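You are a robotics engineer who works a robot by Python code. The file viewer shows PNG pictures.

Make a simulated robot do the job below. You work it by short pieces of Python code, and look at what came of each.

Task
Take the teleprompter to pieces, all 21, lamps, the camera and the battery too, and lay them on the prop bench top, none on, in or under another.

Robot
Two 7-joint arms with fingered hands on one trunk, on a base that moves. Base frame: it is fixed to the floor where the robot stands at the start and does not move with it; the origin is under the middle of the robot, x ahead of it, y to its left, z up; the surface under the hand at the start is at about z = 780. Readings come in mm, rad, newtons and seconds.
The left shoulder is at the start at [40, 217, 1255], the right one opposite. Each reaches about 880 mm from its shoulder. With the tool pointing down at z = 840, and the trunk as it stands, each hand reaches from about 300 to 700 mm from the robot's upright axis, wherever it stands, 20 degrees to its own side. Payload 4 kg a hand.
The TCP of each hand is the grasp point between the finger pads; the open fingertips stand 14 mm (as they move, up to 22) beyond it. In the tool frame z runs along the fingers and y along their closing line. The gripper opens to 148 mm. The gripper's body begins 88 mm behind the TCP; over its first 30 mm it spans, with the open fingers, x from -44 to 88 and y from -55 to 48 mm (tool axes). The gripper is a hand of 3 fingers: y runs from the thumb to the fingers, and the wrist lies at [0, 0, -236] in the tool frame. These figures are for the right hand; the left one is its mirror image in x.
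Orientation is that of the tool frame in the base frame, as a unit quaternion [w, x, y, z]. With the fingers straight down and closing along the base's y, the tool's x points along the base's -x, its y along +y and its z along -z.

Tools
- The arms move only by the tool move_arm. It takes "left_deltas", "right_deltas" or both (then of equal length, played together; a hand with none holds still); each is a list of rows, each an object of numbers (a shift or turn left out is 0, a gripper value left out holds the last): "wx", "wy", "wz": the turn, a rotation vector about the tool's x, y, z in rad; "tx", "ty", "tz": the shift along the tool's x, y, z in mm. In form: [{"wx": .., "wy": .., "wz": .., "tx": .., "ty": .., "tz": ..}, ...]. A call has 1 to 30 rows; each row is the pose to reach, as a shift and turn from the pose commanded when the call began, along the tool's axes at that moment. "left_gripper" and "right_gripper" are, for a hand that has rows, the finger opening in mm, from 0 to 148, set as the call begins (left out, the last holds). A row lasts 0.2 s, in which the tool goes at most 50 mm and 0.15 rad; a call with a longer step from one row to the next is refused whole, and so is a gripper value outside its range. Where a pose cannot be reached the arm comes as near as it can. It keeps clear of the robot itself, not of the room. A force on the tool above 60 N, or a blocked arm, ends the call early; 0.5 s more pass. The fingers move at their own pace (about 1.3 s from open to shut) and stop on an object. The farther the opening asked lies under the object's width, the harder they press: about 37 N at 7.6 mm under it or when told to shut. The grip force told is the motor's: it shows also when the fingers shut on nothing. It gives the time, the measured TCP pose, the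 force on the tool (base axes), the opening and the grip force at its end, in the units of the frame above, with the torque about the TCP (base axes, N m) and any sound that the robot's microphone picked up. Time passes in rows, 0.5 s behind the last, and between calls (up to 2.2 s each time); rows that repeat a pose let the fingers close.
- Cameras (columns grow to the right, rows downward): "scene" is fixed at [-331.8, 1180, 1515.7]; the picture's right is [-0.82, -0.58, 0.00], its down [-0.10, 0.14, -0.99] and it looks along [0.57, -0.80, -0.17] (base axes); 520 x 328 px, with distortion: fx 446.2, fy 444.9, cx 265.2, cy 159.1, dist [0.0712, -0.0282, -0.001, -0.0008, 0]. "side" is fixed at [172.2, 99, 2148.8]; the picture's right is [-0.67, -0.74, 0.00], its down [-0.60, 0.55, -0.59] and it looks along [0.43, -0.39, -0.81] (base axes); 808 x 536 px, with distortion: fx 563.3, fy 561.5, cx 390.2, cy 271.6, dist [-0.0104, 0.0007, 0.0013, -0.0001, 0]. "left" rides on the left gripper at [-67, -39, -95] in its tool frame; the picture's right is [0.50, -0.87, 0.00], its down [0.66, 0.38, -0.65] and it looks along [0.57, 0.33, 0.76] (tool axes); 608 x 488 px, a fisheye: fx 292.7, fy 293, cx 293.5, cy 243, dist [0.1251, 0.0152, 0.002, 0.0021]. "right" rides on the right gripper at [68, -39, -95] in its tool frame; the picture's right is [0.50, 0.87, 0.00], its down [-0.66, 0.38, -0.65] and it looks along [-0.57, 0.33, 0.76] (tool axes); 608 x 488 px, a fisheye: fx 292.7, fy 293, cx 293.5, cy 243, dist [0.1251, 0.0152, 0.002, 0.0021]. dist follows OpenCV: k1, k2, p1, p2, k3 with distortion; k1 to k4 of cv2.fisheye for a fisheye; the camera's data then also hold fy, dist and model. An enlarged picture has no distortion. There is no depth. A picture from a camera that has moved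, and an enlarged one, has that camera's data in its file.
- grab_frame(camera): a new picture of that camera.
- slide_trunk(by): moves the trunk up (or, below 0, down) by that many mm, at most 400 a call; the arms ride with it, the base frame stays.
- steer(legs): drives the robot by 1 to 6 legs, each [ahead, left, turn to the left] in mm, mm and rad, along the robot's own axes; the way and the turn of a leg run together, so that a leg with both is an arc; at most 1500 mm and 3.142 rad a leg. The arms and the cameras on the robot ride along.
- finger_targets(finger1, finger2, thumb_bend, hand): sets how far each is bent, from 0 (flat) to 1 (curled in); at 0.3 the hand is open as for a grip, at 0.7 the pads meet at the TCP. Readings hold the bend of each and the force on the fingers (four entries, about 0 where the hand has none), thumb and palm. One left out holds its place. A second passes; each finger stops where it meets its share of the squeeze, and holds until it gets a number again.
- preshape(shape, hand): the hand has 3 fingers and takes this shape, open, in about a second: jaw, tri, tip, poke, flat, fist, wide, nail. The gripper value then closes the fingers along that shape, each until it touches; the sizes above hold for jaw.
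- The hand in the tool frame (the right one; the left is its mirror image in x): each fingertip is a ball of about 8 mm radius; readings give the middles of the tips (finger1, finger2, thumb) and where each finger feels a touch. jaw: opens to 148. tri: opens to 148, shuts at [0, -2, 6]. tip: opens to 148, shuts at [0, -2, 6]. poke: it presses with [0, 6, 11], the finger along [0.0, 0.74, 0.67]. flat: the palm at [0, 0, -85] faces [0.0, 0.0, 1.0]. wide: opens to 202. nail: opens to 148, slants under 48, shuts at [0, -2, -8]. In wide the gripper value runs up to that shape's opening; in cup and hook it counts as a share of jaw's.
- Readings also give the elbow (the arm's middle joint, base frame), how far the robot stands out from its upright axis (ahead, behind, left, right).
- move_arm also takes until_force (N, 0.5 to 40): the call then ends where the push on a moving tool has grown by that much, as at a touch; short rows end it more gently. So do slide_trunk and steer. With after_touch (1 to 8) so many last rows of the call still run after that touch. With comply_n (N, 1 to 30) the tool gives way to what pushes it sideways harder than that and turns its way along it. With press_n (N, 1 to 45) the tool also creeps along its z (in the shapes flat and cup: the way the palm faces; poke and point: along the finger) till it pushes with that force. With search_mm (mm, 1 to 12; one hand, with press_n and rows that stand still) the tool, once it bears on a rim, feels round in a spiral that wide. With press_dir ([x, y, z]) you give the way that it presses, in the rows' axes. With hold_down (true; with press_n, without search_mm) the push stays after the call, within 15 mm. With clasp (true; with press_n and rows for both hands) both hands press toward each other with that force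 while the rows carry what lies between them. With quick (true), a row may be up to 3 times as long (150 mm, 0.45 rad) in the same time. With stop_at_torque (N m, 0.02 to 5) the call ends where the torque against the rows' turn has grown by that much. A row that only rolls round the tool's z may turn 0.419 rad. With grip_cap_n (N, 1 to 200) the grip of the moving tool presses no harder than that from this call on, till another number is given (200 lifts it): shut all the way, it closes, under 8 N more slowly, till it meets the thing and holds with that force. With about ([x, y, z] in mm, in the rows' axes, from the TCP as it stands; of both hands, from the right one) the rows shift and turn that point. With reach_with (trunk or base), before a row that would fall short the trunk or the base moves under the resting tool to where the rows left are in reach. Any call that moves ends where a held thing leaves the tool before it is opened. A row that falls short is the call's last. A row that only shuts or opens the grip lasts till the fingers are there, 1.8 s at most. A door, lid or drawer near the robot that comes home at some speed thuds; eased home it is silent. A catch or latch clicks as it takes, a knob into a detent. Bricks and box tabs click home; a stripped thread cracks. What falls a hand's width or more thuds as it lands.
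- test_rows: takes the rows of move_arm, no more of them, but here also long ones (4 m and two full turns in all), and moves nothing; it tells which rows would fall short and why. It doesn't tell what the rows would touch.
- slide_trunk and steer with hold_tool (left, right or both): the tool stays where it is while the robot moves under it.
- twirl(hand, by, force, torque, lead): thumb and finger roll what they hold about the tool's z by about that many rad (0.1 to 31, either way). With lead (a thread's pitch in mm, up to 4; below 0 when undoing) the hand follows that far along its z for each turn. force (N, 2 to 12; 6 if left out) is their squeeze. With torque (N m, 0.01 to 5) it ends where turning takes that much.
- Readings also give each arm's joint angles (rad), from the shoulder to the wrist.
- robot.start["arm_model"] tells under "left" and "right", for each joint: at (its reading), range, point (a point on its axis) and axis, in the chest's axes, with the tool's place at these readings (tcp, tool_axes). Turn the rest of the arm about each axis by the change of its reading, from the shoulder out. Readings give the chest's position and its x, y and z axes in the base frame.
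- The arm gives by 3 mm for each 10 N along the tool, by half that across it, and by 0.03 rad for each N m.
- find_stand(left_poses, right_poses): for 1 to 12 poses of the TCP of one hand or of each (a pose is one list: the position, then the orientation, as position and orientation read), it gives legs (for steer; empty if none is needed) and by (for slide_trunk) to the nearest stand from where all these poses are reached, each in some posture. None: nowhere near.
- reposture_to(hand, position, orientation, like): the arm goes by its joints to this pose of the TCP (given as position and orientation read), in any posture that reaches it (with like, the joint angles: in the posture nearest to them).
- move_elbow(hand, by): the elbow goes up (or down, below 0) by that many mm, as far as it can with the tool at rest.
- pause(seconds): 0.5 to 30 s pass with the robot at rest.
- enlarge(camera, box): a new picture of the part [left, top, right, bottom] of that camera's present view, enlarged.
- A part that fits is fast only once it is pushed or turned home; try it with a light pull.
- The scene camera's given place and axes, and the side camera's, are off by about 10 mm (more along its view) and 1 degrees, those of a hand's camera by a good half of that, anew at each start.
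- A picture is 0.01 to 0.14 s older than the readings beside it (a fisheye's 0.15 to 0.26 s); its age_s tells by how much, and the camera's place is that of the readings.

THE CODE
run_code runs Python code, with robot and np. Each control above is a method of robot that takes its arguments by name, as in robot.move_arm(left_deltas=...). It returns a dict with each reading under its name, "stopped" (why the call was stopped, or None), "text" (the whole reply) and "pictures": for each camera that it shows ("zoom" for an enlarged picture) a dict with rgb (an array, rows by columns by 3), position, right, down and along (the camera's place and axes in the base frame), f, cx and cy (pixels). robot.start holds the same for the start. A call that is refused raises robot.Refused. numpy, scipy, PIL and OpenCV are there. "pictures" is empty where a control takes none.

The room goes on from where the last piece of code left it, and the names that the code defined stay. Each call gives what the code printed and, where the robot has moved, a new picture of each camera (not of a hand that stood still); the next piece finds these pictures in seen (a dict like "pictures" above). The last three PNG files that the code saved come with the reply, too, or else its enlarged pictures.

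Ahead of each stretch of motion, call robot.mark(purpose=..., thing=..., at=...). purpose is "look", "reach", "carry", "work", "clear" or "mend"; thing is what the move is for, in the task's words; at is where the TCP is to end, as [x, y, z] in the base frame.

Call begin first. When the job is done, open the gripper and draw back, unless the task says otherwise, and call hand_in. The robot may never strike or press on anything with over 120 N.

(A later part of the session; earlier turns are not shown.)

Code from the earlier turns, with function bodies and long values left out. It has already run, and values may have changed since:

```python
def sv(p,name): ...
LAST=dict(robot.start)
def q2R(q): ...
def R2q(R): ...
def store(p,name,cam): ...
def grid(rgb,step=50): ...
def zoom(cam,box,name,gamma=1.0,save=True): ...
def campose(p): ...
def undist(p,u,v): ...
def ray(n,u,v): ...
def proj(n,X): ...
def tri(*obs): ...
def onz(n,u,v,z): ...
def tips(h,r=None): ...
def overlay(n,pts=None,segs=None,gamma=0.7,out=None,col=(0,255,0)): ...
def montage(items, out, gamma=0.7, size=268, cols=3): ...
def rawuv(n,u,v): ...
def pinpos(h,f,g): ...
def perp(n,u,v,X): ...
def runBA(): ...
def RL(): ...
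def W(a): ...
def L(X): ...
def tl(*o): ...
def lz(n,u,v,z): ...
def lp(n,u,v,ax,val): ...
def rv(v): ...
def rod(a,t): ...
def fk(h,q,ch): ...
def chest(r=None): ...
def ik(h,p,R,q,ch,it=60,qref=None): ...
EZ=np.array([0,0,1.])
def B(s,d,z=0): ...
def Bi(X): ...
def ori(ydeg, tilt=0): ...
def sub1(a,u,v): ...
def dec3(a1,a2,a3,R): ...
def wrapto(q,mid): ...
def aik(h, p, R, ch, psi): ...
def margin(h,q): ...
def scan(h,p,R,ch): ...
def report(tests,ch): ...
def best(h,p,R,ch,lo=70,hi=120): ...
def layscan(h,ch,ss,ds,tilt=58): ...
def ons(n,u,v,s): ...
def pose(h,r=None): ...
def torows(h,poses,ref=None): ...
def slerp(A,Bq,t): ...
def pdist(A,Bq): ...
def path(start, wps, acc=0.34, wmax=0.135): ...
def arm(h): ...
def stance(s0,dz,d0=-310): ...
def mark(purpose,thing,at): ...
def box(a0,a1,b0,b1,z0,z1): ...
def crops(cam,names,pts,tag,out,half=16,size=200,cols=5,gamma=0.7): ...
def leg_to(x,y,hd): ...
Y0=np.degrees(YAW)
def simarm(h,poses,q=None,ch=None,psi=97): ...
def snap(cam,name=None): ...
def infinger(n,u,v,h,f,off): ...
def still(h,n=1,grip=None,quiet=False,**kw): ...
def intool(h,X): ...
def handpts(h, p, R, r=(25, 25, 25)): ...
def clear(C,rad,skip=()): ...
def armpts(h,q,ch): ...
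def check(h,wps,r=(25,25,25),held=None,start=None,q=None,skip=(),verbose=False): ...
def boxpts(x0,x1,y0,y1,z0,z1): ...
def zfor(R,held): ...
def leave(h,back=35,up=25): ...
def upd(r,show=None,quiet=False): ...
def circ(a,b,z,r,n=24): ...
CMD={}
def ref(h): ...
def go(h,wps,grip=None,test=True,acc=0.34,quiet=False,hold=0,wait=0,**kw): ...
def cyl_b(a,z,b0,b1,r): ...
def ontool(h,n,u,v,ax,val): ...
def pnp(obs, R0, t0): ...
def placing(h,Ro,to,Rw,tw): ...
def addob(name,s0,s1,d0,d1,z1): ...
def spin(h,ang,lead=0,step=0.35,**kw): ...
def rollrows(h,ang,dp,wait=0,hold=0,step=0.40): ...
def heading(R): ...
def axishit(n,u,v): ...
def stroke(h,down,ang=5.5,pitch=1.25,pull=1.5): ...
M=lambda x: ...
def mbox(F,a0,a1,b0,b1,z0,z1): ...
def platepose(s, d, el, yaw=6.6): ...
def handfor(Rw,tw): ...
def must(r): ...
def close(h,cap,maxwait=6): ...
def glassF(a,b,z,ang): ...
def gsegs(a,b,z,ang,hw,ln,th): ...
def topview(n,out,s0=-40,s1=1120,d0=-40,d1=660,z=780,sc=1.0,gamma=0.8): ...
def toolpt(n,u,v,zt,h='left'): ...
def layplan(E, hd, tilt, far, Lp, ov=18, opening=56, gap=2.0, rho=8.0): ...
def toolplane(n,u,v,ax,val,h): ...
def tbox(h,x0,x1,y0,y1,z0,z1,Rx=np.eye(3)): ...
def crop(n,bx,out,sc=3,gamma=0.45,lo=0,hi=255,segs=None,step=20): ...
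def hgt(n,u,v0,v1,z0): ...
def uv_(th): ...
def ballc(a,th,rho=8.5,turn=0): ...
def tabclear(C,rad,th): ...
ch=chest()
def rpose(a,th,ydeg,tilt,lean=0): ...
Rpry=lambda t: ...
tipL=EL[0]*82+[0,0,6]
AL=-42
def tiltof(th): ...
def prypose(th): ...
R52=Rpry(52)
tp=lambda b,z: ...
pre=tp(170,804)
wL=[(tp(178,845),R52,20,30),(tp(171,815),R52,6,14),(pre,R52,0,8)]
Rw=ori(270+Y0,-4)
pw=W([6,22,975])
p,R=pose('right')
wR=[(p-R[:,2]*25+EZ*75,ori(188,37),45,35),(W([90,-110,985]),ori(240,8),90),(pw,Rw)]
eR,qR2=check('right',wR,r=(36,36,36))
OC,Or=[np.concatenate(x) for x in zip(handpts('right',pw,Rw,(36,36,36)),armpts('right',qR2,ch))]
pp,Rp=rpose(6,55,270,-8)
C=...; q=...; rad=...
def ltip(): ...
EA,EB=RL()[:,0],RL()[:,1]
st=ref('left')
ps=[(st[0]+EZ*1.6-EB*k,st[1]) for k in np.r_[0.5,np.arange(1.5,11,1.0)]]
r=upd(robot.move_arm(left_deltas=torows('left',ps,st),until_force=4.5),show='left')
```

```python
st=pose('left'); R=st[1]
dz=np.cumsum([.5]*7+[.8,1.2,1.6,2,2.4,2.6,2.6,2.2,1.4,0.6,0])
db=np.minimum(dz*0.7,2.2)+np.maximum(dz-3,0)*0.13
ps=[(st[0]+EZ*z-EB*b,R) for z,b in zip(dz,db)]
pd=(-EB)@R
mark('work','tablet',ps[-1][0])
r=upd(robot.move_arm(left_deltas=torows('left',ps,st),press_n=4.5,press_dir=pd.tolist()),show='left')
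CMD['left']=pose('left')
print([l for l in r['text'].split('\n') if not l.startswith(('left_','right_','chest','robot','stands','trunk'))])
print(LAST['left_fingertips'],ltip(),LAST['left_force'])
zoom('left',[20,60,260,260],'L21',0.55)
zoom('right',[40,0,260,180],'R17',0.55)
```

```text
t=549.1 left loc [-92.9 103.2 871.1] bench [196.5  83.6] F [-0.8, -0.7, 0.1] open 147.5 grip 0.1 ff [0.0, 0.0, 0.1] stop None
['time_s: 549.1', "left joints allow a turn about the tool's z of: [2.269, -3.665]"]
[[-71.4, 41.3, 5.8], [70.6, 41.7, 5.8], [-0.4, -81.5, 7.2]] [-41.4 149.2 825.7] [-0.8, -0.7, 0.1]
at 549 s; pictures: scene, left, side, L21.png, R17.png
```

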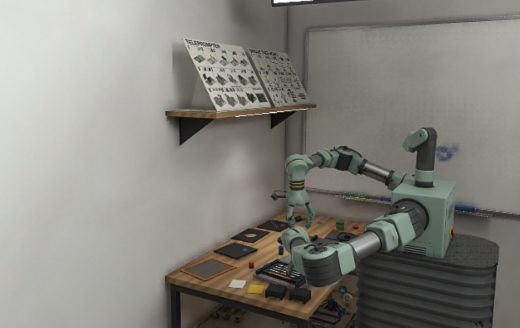

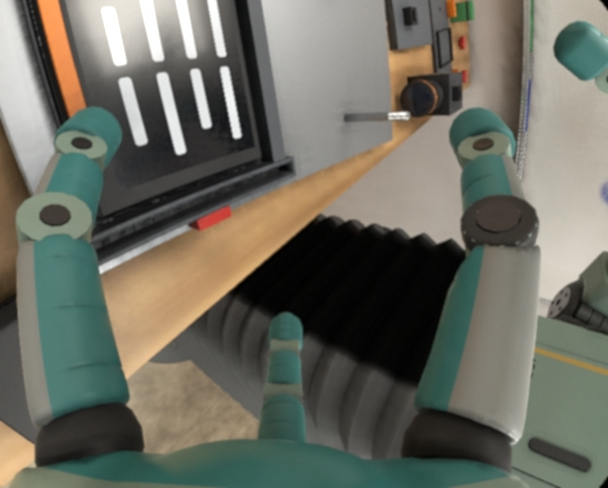

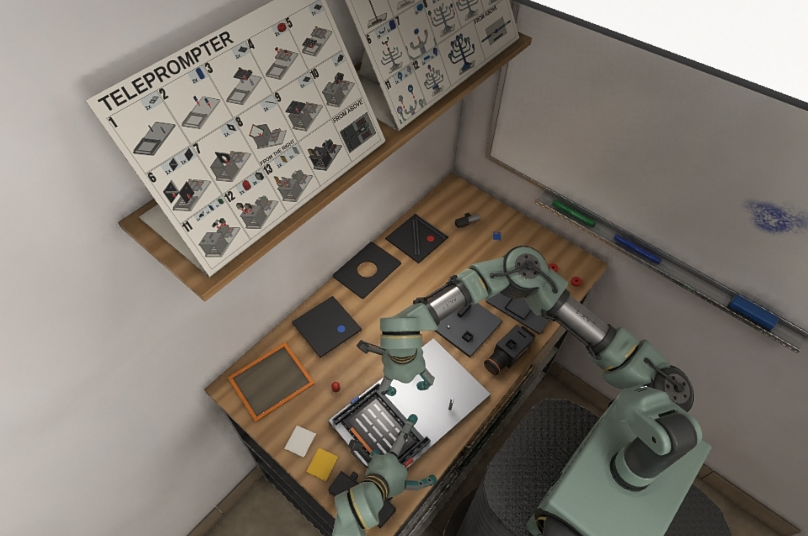

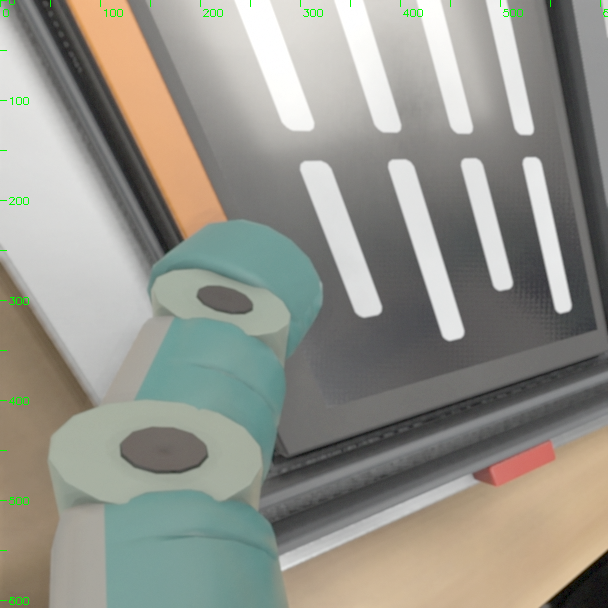

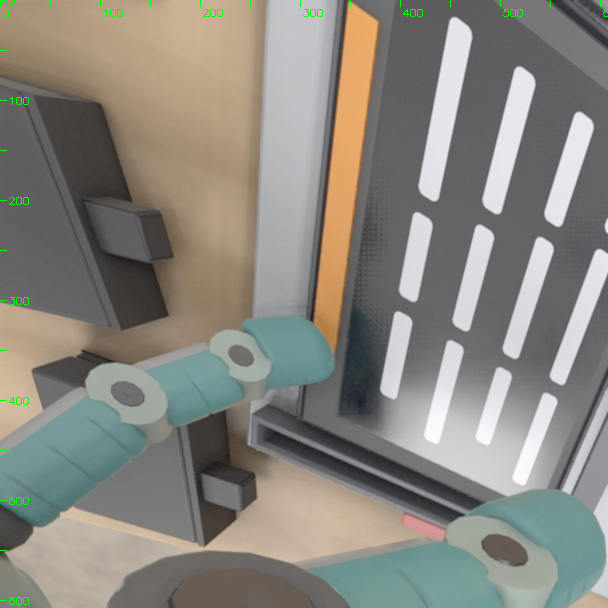

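```python
Pv=np.array([51.5,798.5])
AR=-45; RT=70.; Rpr=ori(270+Y0,-10); tipR=np.array([0,-RT,6.])
def lpinch(a,th,tilt,back=0):
    R=ori(90+Y0,tilt); u,n=uv_(th); return W(np.array([a,Pv[0],Pv[1]])+84*u)-R@np.array([0,-2.5,6])-R[:,2]*back,R
pLw,RLw=lpinch(8,25,62,85)
p,R=pose('left')
wL=[(p+EB*45+EZ*22,slerp((p,R),(pLw,RLw),0.25)[1],35,35),(pLw,RLw)]
eL,qLw=check('left',wL,r=(70,70,70)); print(L(pLw))
OC,Or=[np.concatenate(x) for x in zip(handpts('left',pLw,RLw,(29,29,29)),armpts('left',qLw,ch))]
q=np.array(LAST['right_joint angles'])
for nm,c in [('above',np.array([AR,172,850])),('down',np.array([AR,170,804]))]+[(t,ballc(AR,t)) for t in(0,12,25)]:
    P_=W(c)-Rpr@tipR; q=simarm('right',[(P_,Rpr)],q)[0]
    C,rad=handpts('right',P_,Rpr,(RT,)*3); m=np.ones(len(C),bool); m[14:17]=False; o=clear(C[m],rad[m]); kk=min(o,key=o.get)
    print(nm,L(P_),q.round(2).tolist(),round(margin('right',q),2),kk,round(o[kk]),'tab',tabclear(C,rad,nm if not isinstance(nm,str) else 0)[m].min().round(),'left',round((np.linalg.norm(C[:,None]-OC[None],axis=2)-rad[:,None]-Or[None]).min()))
for a in(5,10):
  for back in(50,25,0):
    C2,r2=handpts('left',*lpinch(a,25,62,back),(29,29,29)); D=np.linalg.norm(C[:,None]-C2[None],axis=2)-rad[:,None]-r2[None]; o=clear(C2,r2); kk=min(o,key=o.get)
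    print(a,back,round(D.min()),np.unravel_index(D.argmin(),D.shape),kk,round(o[kk]),'tab',tabclear(C2,r2,25).min().round())
print(simarm('left',[lpinch(8,25,62)],qLw))
```

```text
7 rows; {'hand-lamp1': (23, 6), 'hand-peg1': (29, 6)}
 unreachable 0 min margin 0.32 min|q6| 0.73 max q2 1.26 max step 0.34 end [1.4, 0.96, -1.63, 1.26, -0.96, 1.58, -2.16]
[  8.  209.2 874.5]
above [-45.  104.1 868.1] [1.64, -0.27, -1.65, 1.19, -2.16, 2.07, -0.67] 0.13 sockN 53 tab 56.0 left 25
down [-45.  102.1 822.1] [1.57, -0.27, -1.71, 1.19, -2.16, 1.97, -0.62] 0.13 sockN 8 tab 10.0 left 8
0 [-45.   95.6 823.9] [1.57, -0.25, -1.7, 1.22, -2.16, 1.98, -0.61] 0.15 sockN 10 tab 12.0 left 14
12 [-45.   92.  845.2] [1.61, -0.23, -1.68, 1.25, -2.16, 2.02, -0.62] 0.17 sockN 31 tab 28.0 left 26
25 [-45.   83.6 867.2] [1.64, -0.21, -1.65, 1.29, -2.16, 2.06, -0.63] 0.2 sockN 52 tab 28.0 left 41
5 50 20 (np.int64(14), np.int64(7)) lamp1 28 tab 24.0
5 25 11 (np.int64(14), np.int64(8)) lamp1 19 tab 3.0
5 0 9 (np.int64(14), np.int64(10)) base 18 tab 3.0
10 50 24 (np.int64(14), np.int64(7)) lamp1 28 tab 24.0
10 25 15 (np.int64(14), np.int64(8)) lamp1 19 tab 3.0
10 0 11 (np.int64(14), np.int64(10)) base 18 tab 3.0
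[array([ 1.3,  0.9, -1.6,  1.4, -0.9,  1.3, -2. ])]
at 549 s; pictures: none, as the robot has not moved
```

```python
pLw,RLw=lpinch(10,25,62,95)
p,R=pose('left')
wL=[(p+EB*50+EZ*25,slerp((p,R),(pLw,RLw),0.25)[1],35,35),(pLw,RLw)]
check('left',wL,r=(60,60,60))
mark('mend','tablet',pLw)
must(go('left',wL,grip=40))
tr=lambda b,z:W([AR,b,z])-Rpr@tipR
wR=[(tr(166,880),Rpr,30,35),(tr(171,830),Rpr,8,20),(tr(171,810),Rpr,0,10)]
check('right',wR,r=(70,70,70))
mark('reach','tablet',tr(171,803))
must(go('right',wR,grip=124))
def rtip():
    p,R=pose('right'); return L(p+R@np.array(LAST['right_fingertips'][2]))
print(LAST['right_fingertips'],rtip())
r=go('right',[(tr(171,800),Rpr,0,1.6)],until_force=2.5)
print(LAST['right_fingertips'],rtip(),LAST['right_force'])
zoom('left',[130,60,370,300],'L22',0.55)
zoom('right',[0,40,240,280],'R18',0.55)
```

```text
7 rows; {}
 unreachable 0 min margin 0.32 min|q6| 0.73 max q2 1.26 max step 0.35 end [1.41, 0.95, -1.64, 1.22, -0.97, 1.62, -2.19]
t=551.1 left loc [  7.4 218.5 879.9] bench [ 97.  199.6] F [-0.2, -0.1, -1.0] open 43.2 grip 5.6 ff [0.1, 0.0, 0.0] stop None
9 rows; {'hand-base': (9, 8), 'hand-lamp1': (26, 8), 'hand-sockN': (14, 8), 'hand-bar': (23, 8), 'hand-markN': (16, 8), 'hand-peg1': (22, 8), 'hand-table': (21, 8), 'hand-other': (15, 8)}
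 unreachable 0 min margin 0.13 min|q6| 1.94 max q2 0.01 max step 0.22 end [1.58, -0.27, -1.7, 1.18, -2.16, 1.99, -0.63]
t=553.5 right loc [-43.6 105.  828.9] bench [201.9 132.7] F [0.2, -0.1, -1.0] open 120.0 grip 0.0 ff [0.0, 0.0, 0.1] stop None
[[60.6, 35.2, 6.4], [-59.9, 35.9, 6.2], [-0.3, -70.4, 4.9]] [-44.2 173.5 812. ]
t=555.6 right loc [-46.3 103.2 819.7] bench [203.3 129.7] F [-1.3, -0.6, 1.9] open 120.0 grip 0.1 ff [0.0, 0.1, 1.2] stop stopped in row 7 (right hand): the force on the tool changed by as much as was asked; the commanded pose now l
  extra {'right_touch': [None, None, [0.7, -75.4, 13.4]]}
[[60.6, 35.2, 6.4], [-59.9, 35.9, 6.2], [-0.3, -70.4, 4.9]] [-47.  171.8 803.1] [-1.3, -0.6, 1.9]
at 556 s; pictures: scene, right, left, side, L22.png, R18.png
```

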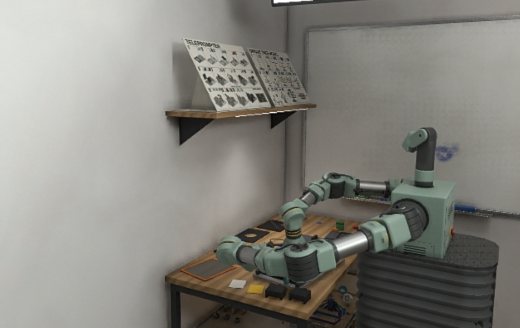

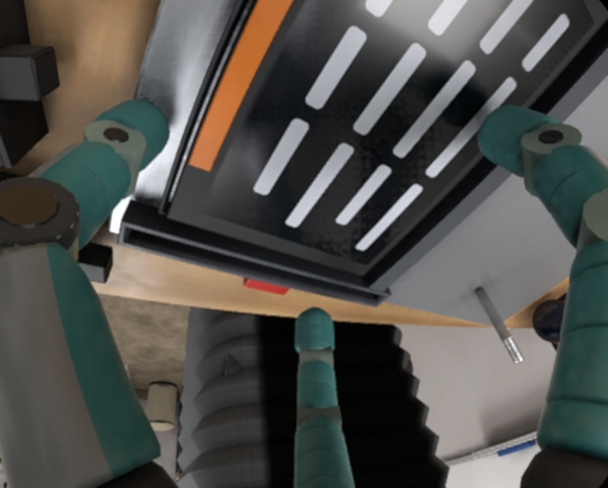

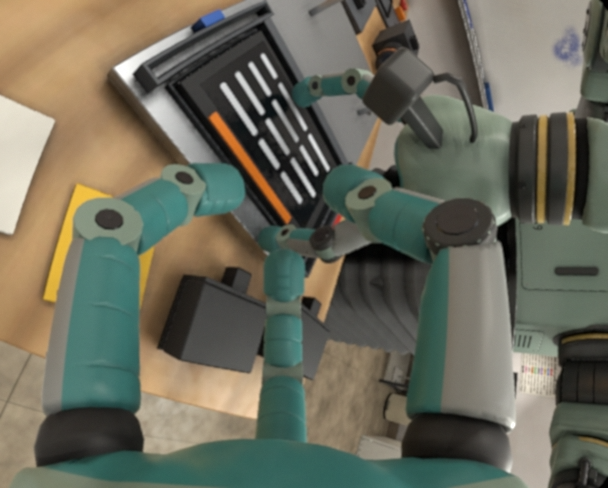

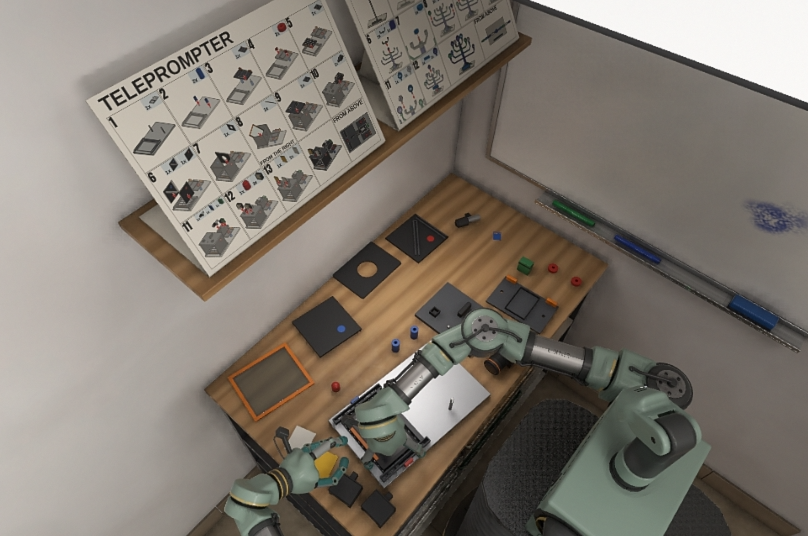

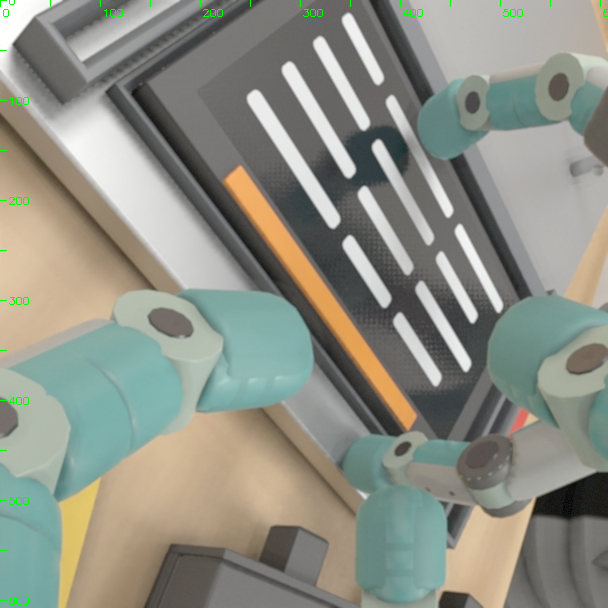

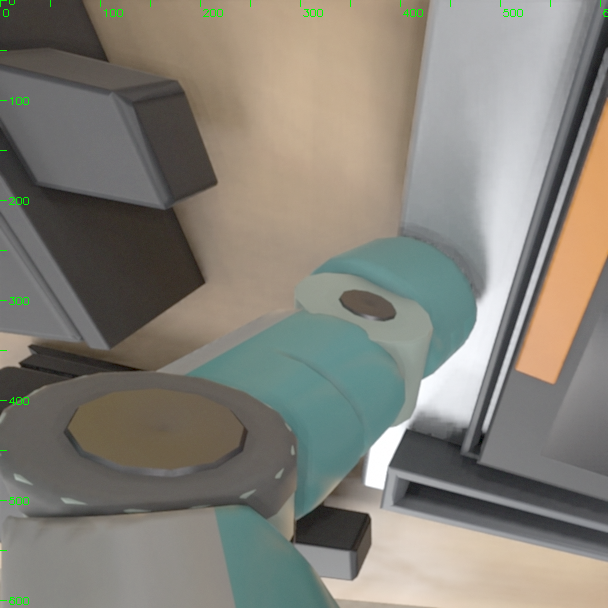

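```python
st=pose('right'); CMD['right']=st
ks=np.array([1,3,5,6.5,7.5,8.5,9.5,10.5,11.5,12.5,13.5,14.5])
ps=[(st[0]+EZ*1.3-EB*k+EA*min(k,5),st[1]) for k in ks]
mark('work','tablet',ps[-1][0])
r=upd(robot.move_arm(right_deltas=torows('right',ps,st),until_force=7),show='right')
CMD['right']=pose('right')
print(LAST['right_fingertips'],rtip(),LAST['right_force'])
p,R=pose('right')
if r.get('right_touch') and r['right_touch'][2]: print('touch at',L(p+R@np.array(r['right_touch'][2])))
zoom('left',[130,60,370,300],'L23',0.55)
zoom('right',[0,40,240,280],'R19',0.55)
```

```text
t=558.6 right loc [-40.1  90.2 823.6] bench [217.  133.9] F [0.6, 5.7, 4.0] open 123.9 grip 0.0 ff [0.0, 0.0, 6.9] stop None
  extra {'right_touch': [None, None, [0.3, -69.2, 9.0]]}
[[60.6, 35.2, 6.4], [-59.9, 35.9, 6.2], [-0.2, -72.3, 6.4]] [-40.3 160.5 805.8] [0.6, 5.7, 4.0]
touch at [-39.8 157.  803.7]
at 559 s; pictures: scene, right, side, L23.png, R19.png
```

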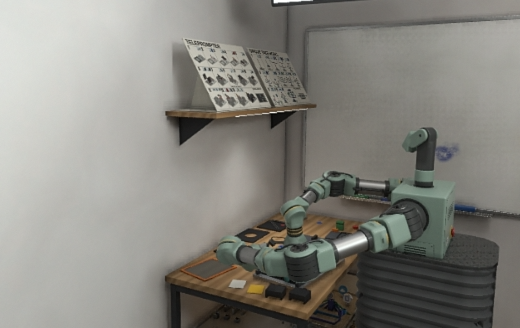

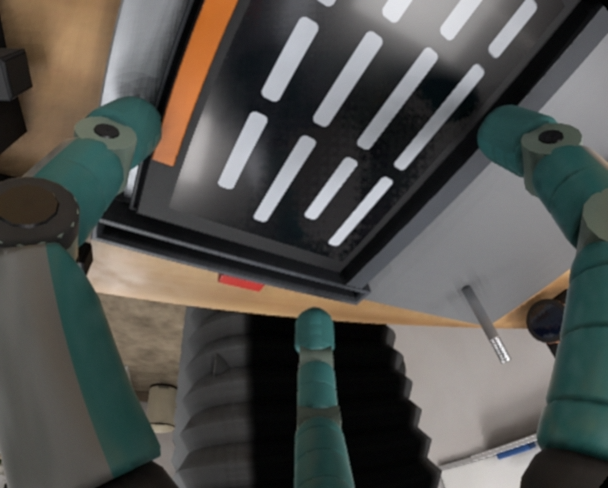

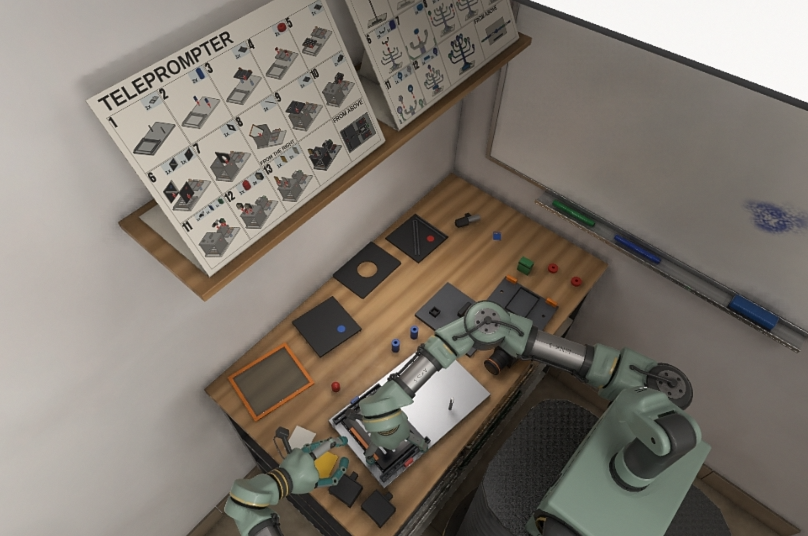

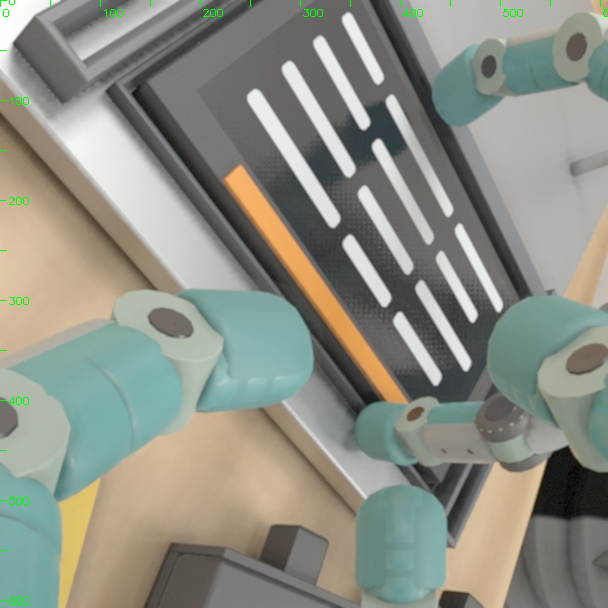

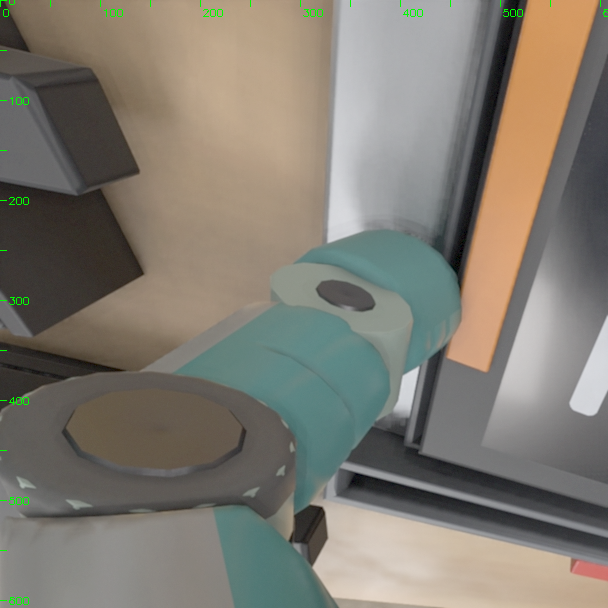

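```python
st=pose('right'); R=st[1]
dz=np.cumsum([.7]*6+[1.2,1.6,2,2,1.5,.8,0,0])
db=np.maximum(dz-2,0)*0.12
ps=[(st[0]+EZ*z-EB*b,R) for z,b in zip(dz,db)]
mark('work','tablet',ps[-1][0])
r=upd(robot.move_arm(right_deltas=torows('right',ps,st),press_n=6.5,press_dir=((-EB)@R).tolist()),show='right')
CMD['right']=pose('right')
print(LAST['right_fingertips'],rtip(),LAST['right_force'])
p,R=pose('right')
if r.get('right_touch') and r['right_touch'][2]: print('touch at',L(p+R@np.array(r['right_touch'][2])))
zoom('left',[130,60,370,300],'L24',0.55)
zoom('right',[0,40,240,280],'R20',0.55)
```

```text
t=561.6 right loc [-41.6  92.2 835.2] bench [214.8 132.8] F [0.25, 6.34, 0.29] open 122.1 grip 0.1 ff [0.1, 0.0, 6.5] stop None
  extra {'right_touch': [None, None, [0.2, -65.1, 7.2]]}
[[60.6, 35.2, 6.4], [-59.9, 35.9, 6.2], [-0.1, -68.4, 5.7]] [-41.8 158.7 818. ] [-0.8, 6.4, -0.6]
touch at [-41.5 155.2 817.1]
at 562 s; pictures: scene, right, side, L24.png, R20.png
```

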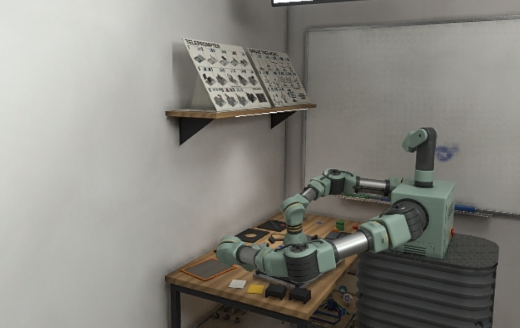

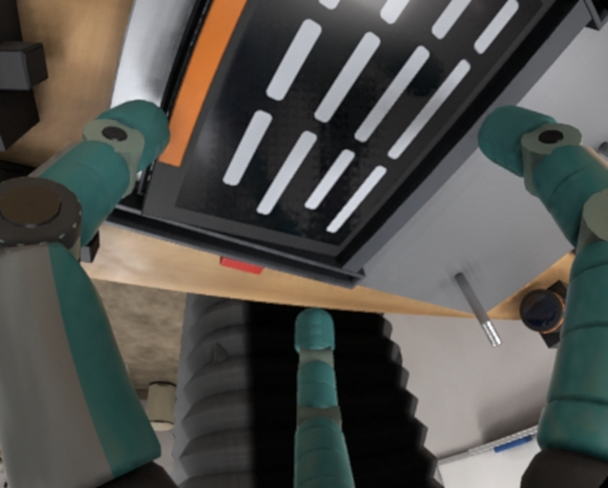

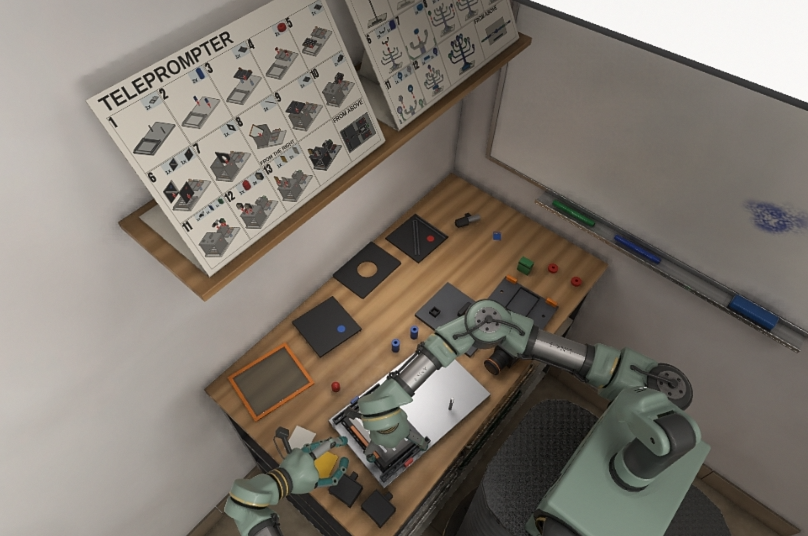

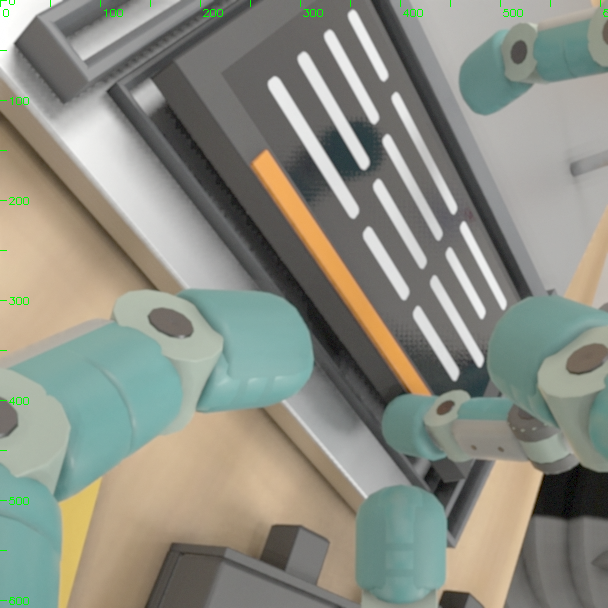

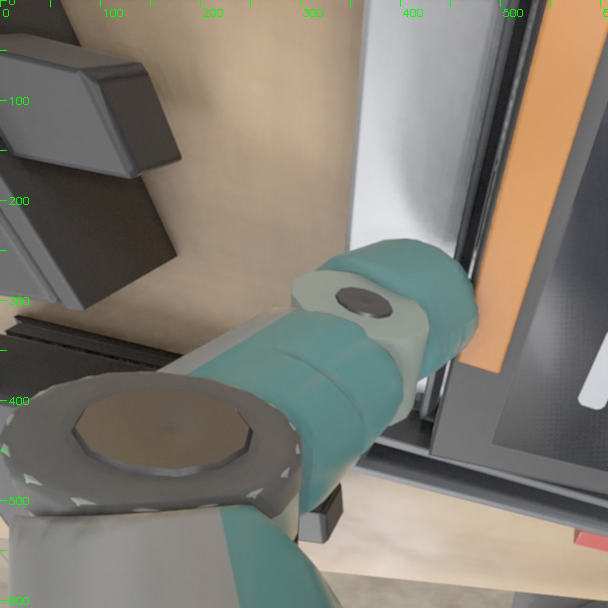

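```python
st=pose('right'); R=st[1]; m0=rtip(); v=m0[1:]-Pv; rad0=np.linalg.norm(v); a0=np.arctan2(v[1],v[0])
s=np.cumsum([1,2,3,3.5,4,4,4,4,3.5,2.5,1.5,.7,0]); an=a0+s/rad0
ps=[(st[0]+EB*rad0*(np.cos(a)-np.cos(a0))+EZ*rad0*(np.sin(a)-np.sin(a0)),R) for a in an]
am_=(a0+an[-1])/2; pd=-(EB*np.cos(am_)+EZ*np.sin(am_))
mark('work','tablet',ps[-1][0])
r=upd(robot.move_arm(right_deltas=torows('right',ps,st),press_n=6.5,press_dir=(pd@R).tolist()),show='right')
CMD['right']=pose('right')
print(LAST['right_fingertips'],rtip(),LAST['right_force'])
p,R=pose('right')
if r.get('right_touch') and r['right_touch'][2]: print('touch at',L(p+R@np.array(r['right_touch'][2])))
zoom('left',[130,20,400,290],'L25',0.55)
zoom('right',[40,0,420,330],'R21',0.55)
```

```text
t=564.4 right loc [-40.4  81.  868. ] bench [226.  132.3] F [0.6, 5.0, 1.5] open 122.7 grip 0.1 ff [0.1, 0.0, 5.6] stop None
  extra {'right_touch': [None, None, [0.3, -65.1, 8.6]]}
[[60.6, 35.2, 6.4], [-59.9, 35.9, 6.2], [-0.1, -68.4, 5.7]] [-40.6 147.6 851.1] [0.6, 5.0, 1.5]
touch at [-40.2 143.8 848.7]
at 564 s; pictures: scene, right, side, L25.png, R21.png
```

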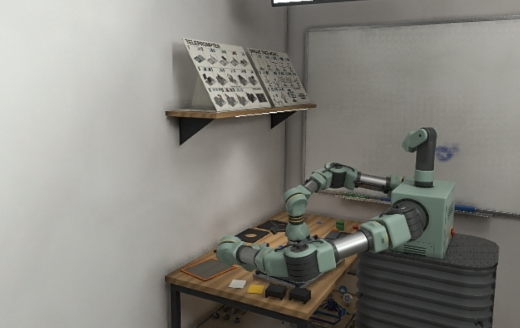

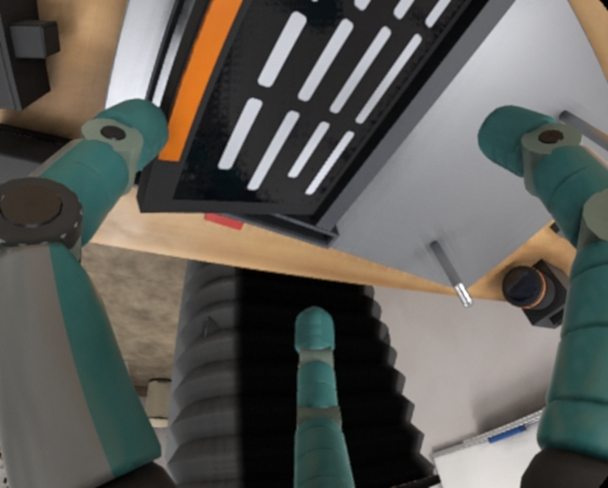

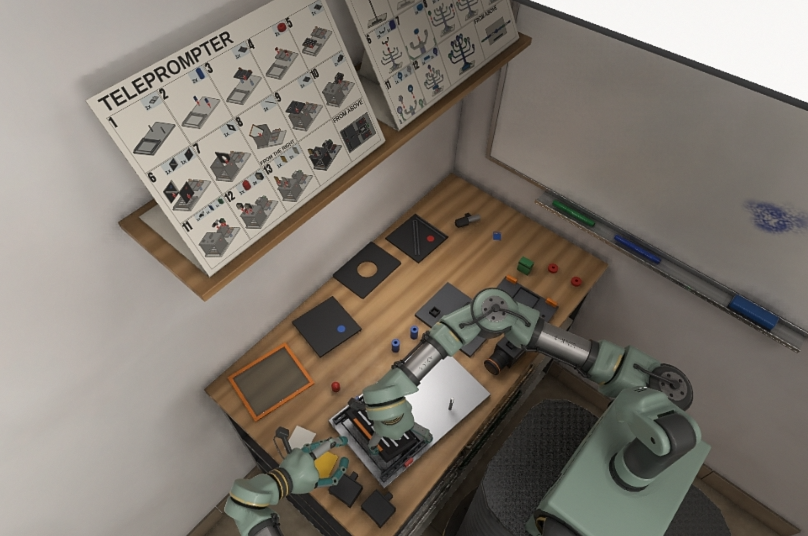

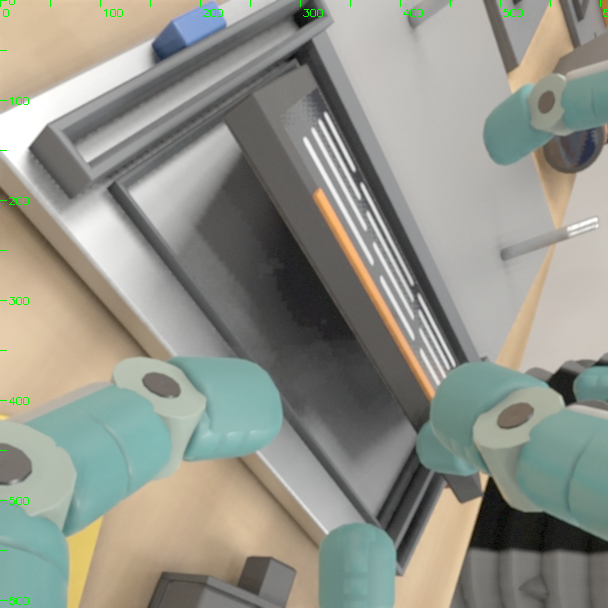

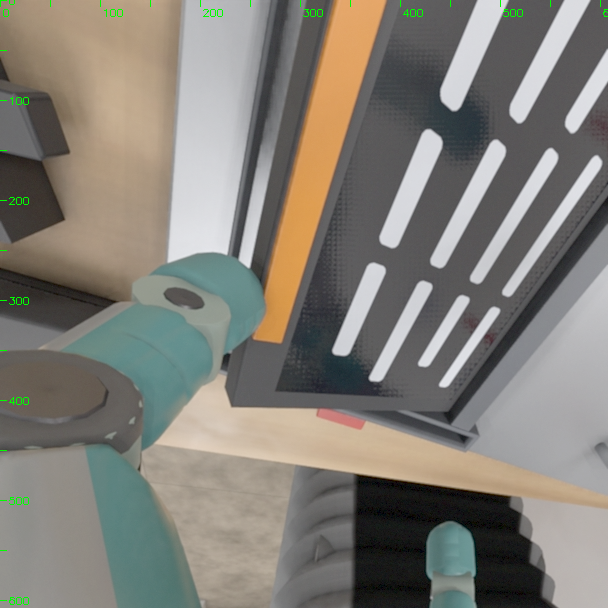

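```python
ft=lp('L25',250,93,0,79); fb=lp('L25',226,120,0,79); print('far top/bottom',ft,fb)
print('near top',tl(('L25',482,497),('R21',232,405)),' strip far',lp('L25',319,189,0,50))
print('R21 near front top',lp('R21',232,405,0,-78.5),'near rear top',lp('R21',450,413,0,-78.5))
def tabsegs(th,dv=(0,0,0)):
    u,n=uv_(th); c=np.array([np.array([a,Pv[0],Pv[1]])+dv+u*l+n*t for a in(-78.5,79) for l in(0,103.5) for t in(-5,5)]); c=W(c)
    return [(c[i],c[j]) for i in range(8) for j in range(i+1,8) if bin(i^j).count('1')==1]
overlay('L25',segs=tabsegs(27),gamma=0.55,out='o1'); overlay('R21',segs=tabsegs(27),gamma=0.55,out='o2')
for back in(60,30,0): 
    C2,r2=handpts('left',*lpinch(9,27,62,back),(31,31,31)); C,rad=handpts('right',*pose('right'),(70,70,70))
    D=np.linalg.norm(C[:,None]-C2[None],axis=2)-rad[:,None]-r2[None]; print(back,D.min().round(),np.unravel_index(D.argmin(),D.shape))
```

```text
far top/bottom [ 79.  139.9 843.7] [ 79.  107.3 803.1]
near top (array([-77.5, 142.4, 846.6]), array([0.6, 0.6]))  strip far [ 50.  130.  840.8]
R21 near front top [-78.5 142.4 844.7] near rear top [-78.5  44.2 801.3]
60 26.0 (np.int64(15), np.int64(7))
30 12.0 (np.int64(14), np.int64(8))
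0 9.0 (np.int64(14), np.int64(10))
at 564 s; pictures: o1.png, o2.png
```

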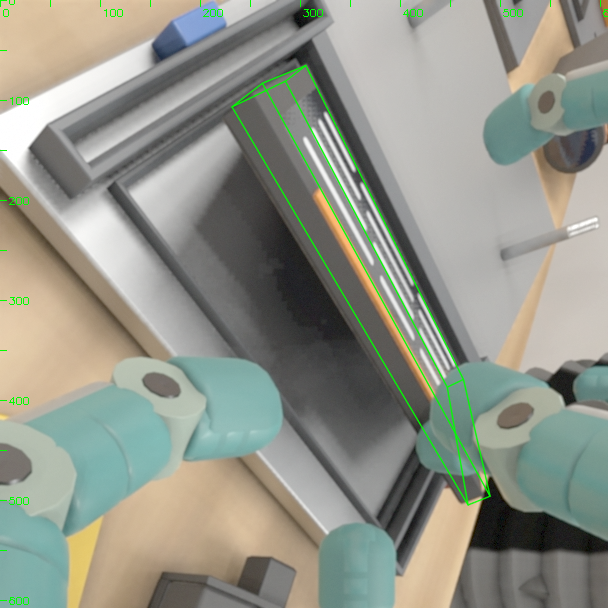

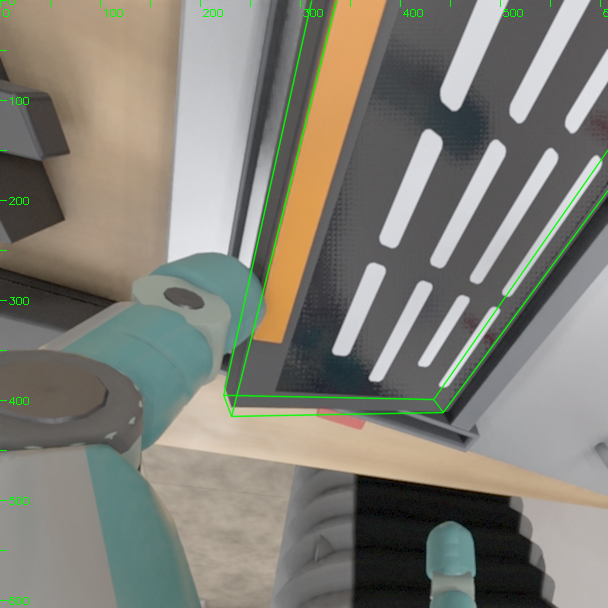

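```python
TH=25.6; u,n=uv_(TH); RLp=ori(90+Y0,64)
pgT=W(np.array([8,Pv[0],Pv[1]])+80.5*u)-RLp@np.array([0,-4.,6])
wT=[(pgT-RLp[:,2]*45,RLp,15,25),(pgT,RLp,0,12)]
check('left',wT,r=(31,31,31))
mark('reach','tablet',pgT)
must(go('left',wT,grip=45))
print(LAST['left_force'],LAST['right_force'],LAST['right_finger forces'])
assert LAST['right_finger forces'][4]>3
must(close('left',24))
print(LAST['left_force'],LAST['left_torque'],LAST['right_force'],LAST['right_finger forces'])
```

```text
7 rows; {'hand-base': (15, 6), 'hand-lamp1': (14, 4), 'hand-sockF': (21, 6), 'hand-peg1': (17, 5), 'hand-table': (27, 6), 'hand-other': (13, 6)}
 unreachable 0 min margin 0.9 min|q6| 1.38 max q2 0.95 max step 0.07 end [1.14, 0.88, -1.36, 1.4, -1.07, 1.38, -1.96]
t=566.4 left loc [  5.6 132.  832.2] bench [182.3 185.3] F [0.5, 0.6, -0.3] open 45.6 grip 0.1 ff [0.0, 0.0, 0.0] stop None
  extra {'right_touch': [None, None, [0.0, -66.2, 8.9]]}
[0.5, 0.6, -0.3] [-0.4, 4.4, 1.4] [0.0, 0.1, 0.0, 0.0, 5.0, 0.0]
t=569.0 left loc [  5.1 132.  831.5] bench [182.2 184.8] F [0.25, -0.18, 0.16] open 10.0 grip 24.4 ff [22.5, 21.9, 23.5] stop None
  extra {'left_touch': [[-3.5, 2.6, 4.5], [2.8, 2.1, 4.5], [0.5, -10.7, 6.0]], 'right_touch': [None, None, [0.5, -66.1, 8.8]]}
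  tips [[-4.8, 5.2, 4.7], [7.1, 4.2, 3.9], [-0.2, -16.2, 5.6]]
[0.4, -2.3, -0.3] [-0.01, 0.0, 0.02] [-1.1, 4.8, 1.9] [0.0, 0.0, 0.0, 0.0, 5.2, 0.0]
at 569 s; pictures: scene, left, side
```

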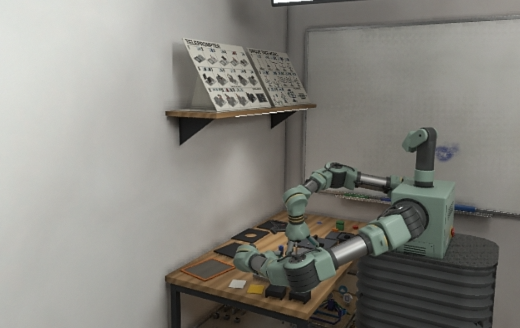

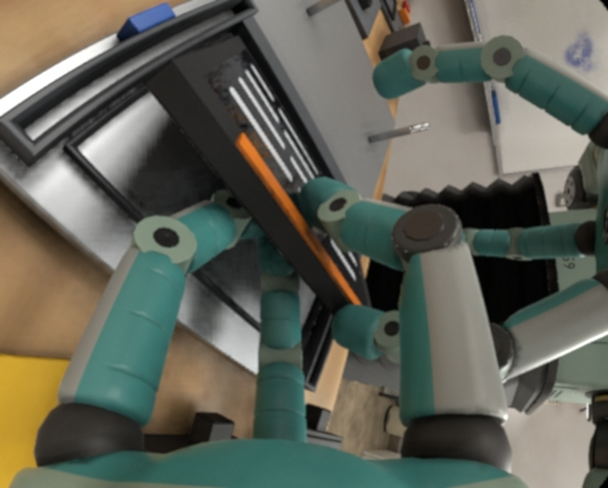

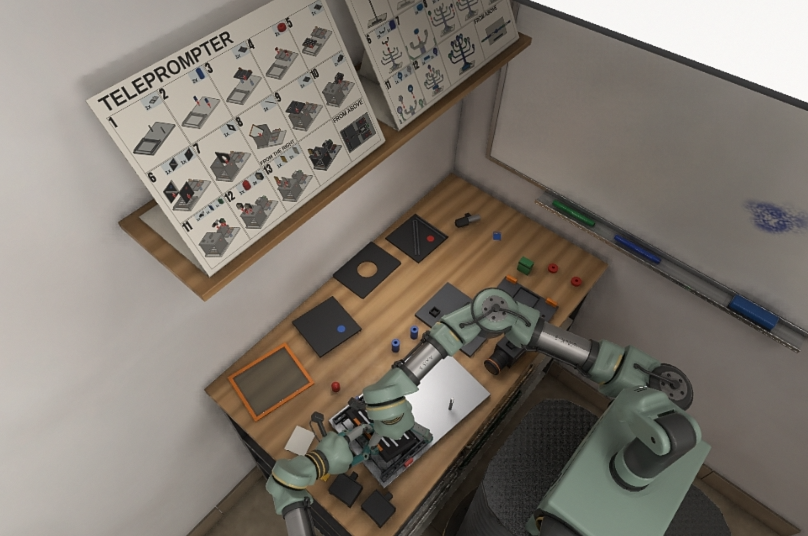

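```python
heldT=boxpts(-75,85,-12,0,-17,87)
RLh=ori(96.6,88); pLh=B(375,190,985)
RRh=RLh@rv([0,np.pi,0]); pRh=pLh+RLh@np.array([5,-2.2,69.5]); pRs=pRh-RRh[:,2]*50
p,R=pose('right'); u,n=uv_(25.6); uw=RL()@u
wR=[(p+uw*6+EZ*6,R,4,10),(p+EZ*60-EB*8,R,30,30),(B(380,165,1020),ori(273,35),70),(pRs,RRh)]
eR,qRs=check('right',wR,r=(60,60,60))
ps=path(pose('right'),wR); print('tablet clear',[round(tabclear(*handpts('right',a,b,(68,68,68)),25.6).min()) for a,b in ps[:7]])
pl,Rl_=pose('left')
wL=[(pl+EZ*45+EB*3,Rl_,25,14),(B(260,188,975),ori(93,80),60),(pLh,RLh,0,30)]
eL,qLh=check('left',wL,r=(14,14,14),held=heldT,skip=('base','bar','sockF','sockN','markF','markN'))
Rl,fl,pt,arc,ae=layplan((778,362),0,40,(3.5,86.5),103.5,ov=21,opening=62)
print(Bi(pt),Bi(arc[-1]),ae)
wC=[(pRh-RRh[:,2]*45,RRh,30,25),(B(690,255,965),ori(225,62),90),(pt+EZ*45-fl*8,Rl,25),(pt,Rl,0,10)]
e,q=check('right',wC,r=(14,14,14),held=boxpts(-79,79,-9,3,-17,87),start=(pRh,RRh),q=qRs)
wl=[(a,Rl,10,12) for a in arc[:-1]]+[(arc[-1],Rl,4,9),(arc[-1]-fl*29,Rl,0,7)]
check('right',wl,r=(39,39,39),start=e,q=q)
```

```text
18 rows; {'hand-other': (21, 0)}
 unreachable 0 min margin 0.2 min|q6| 0.87 max q2 1.02 max step 0.24 end [1.35, 1.02, -1.63, 1.59, -0.24, 1.19, -2.21]
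tablet clear [3, 19, 49, 83, 114, 146, 177]
11 rows; {'hand-lamp1': (26, 0), 'hand-peg1': (27, 0), 'hand-other': (-52, 7), 'arm-other': (-35, 10), 'held-table': (22, 0), 'held-other': (-8, 5)}
 unreachable 0 min margin 0.79 min|q6| 0.62 max q2 0.92 max step 0.13 end [1.32, 0.69, -1.51, 1.73, -0.32, 0.62, -1.8]
[778.  309.1 848.5] [778.  286.1 808.6] 17.154466507358684
20 rows; {'held-roof': (15, 19), 'held-mic': (14, 19), 'held-table': (0, 19)}
 unreachable 0 min margin 0.56 min|q6| 0.47 max q2 1.37 max step 0.34 end [1.5, 1.16, -1.69, 1.66, -2.3, 0.94, 0.47]
9 rows; {'hand-battery': (10, 8), 'hand-camplate': (-5, 8), 'hand-roof': (25, 4), 'hand-table': (3, 5)}
 unreachable 0 min margin 0.38 min|q6| 0.91 max q2 1.27 max step 0.05 end [1.26, 1.27, -1.53, 1.83, -2.48, 0.94, 0.58]
at 569 s; pictures: none, as the robot has not moved
```

```python
p,R=pose('right')
mark('clear','tablet',p+EZ*60)
must(go('right',wR,grip=124 if False else None) if False else go('right',wR[:2]+[(B(300,150,985),ori(270,12),0,35)]) if False else {'stopped':None})
mark('reach','tablet',pRs)
must(go('right',wR))
print(LAST['left_finger forces'],LAST['left_force'])
check('left',wL,r=(14,14,14),held=heldT,skip=('base','bar','sockF','sockN','markF','markN'))
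mark('carry','tablet',pLh)
must(go('left',wL,acc=0.22))
print(LAST['left_force'],LAST['left_torque'],LAST['left_fingertips'])
zoom('side',[350,310,500,440],'S24',0.55)
zoom('scene',[240,190,340,270],'C19',0.55)
```

```text
t=574.0 right loc [  49.4 -179.7  984.7] bench [497.1 183.3] F [-0.5, 1.2, -0.1] open 122.1 grip 0.1 ff [0.0, 0.0, 0.0] stop None
  extra {'left_touch': [[-3.1, 1.2, 6.6], [4.7, 1.8, 5.9], [-0.5, -12.0, 5.4]]}
[22.9, 24.5, 0.1, 0.0, 27.3, 0.0] [0.5, 1.4, -0.2]
11 rows; {'hand-lamp1': (28, 0), 'hand-peg1': (28, 0), 'held-table': (23, 0)}
 unreachable 0 min margin 0.79 min|q6| 0.63 max q2 0.92 max step 0.13 end [1.32, 0.69, -1.51, 1.72, -0.32, 0.63, -1.81]
t=577.9 left loc [ 39.2 -56.8 983.8] bench [373.9 191.1] F [0.0, 0.6, -2.2] open 10.5 grip 23.7 ff [24.3, 23.0, 29.2] stop None
  extra {'left_touch': [[-2.9, 0.2, 5.9], [4.1, -0.1, 5.7], [-0.1, -12.2, 5.0]]}
[0.0, 0.6, -2.2] [0.09, -0.01, 0.0] [[-5.0, 4.1, 4.7], [5.6, 4.0, 4.3], [-0.3, -17.0, 5.4]]
at 578 s; pictures: scene, right, left, side, S24.png, C19.png
```

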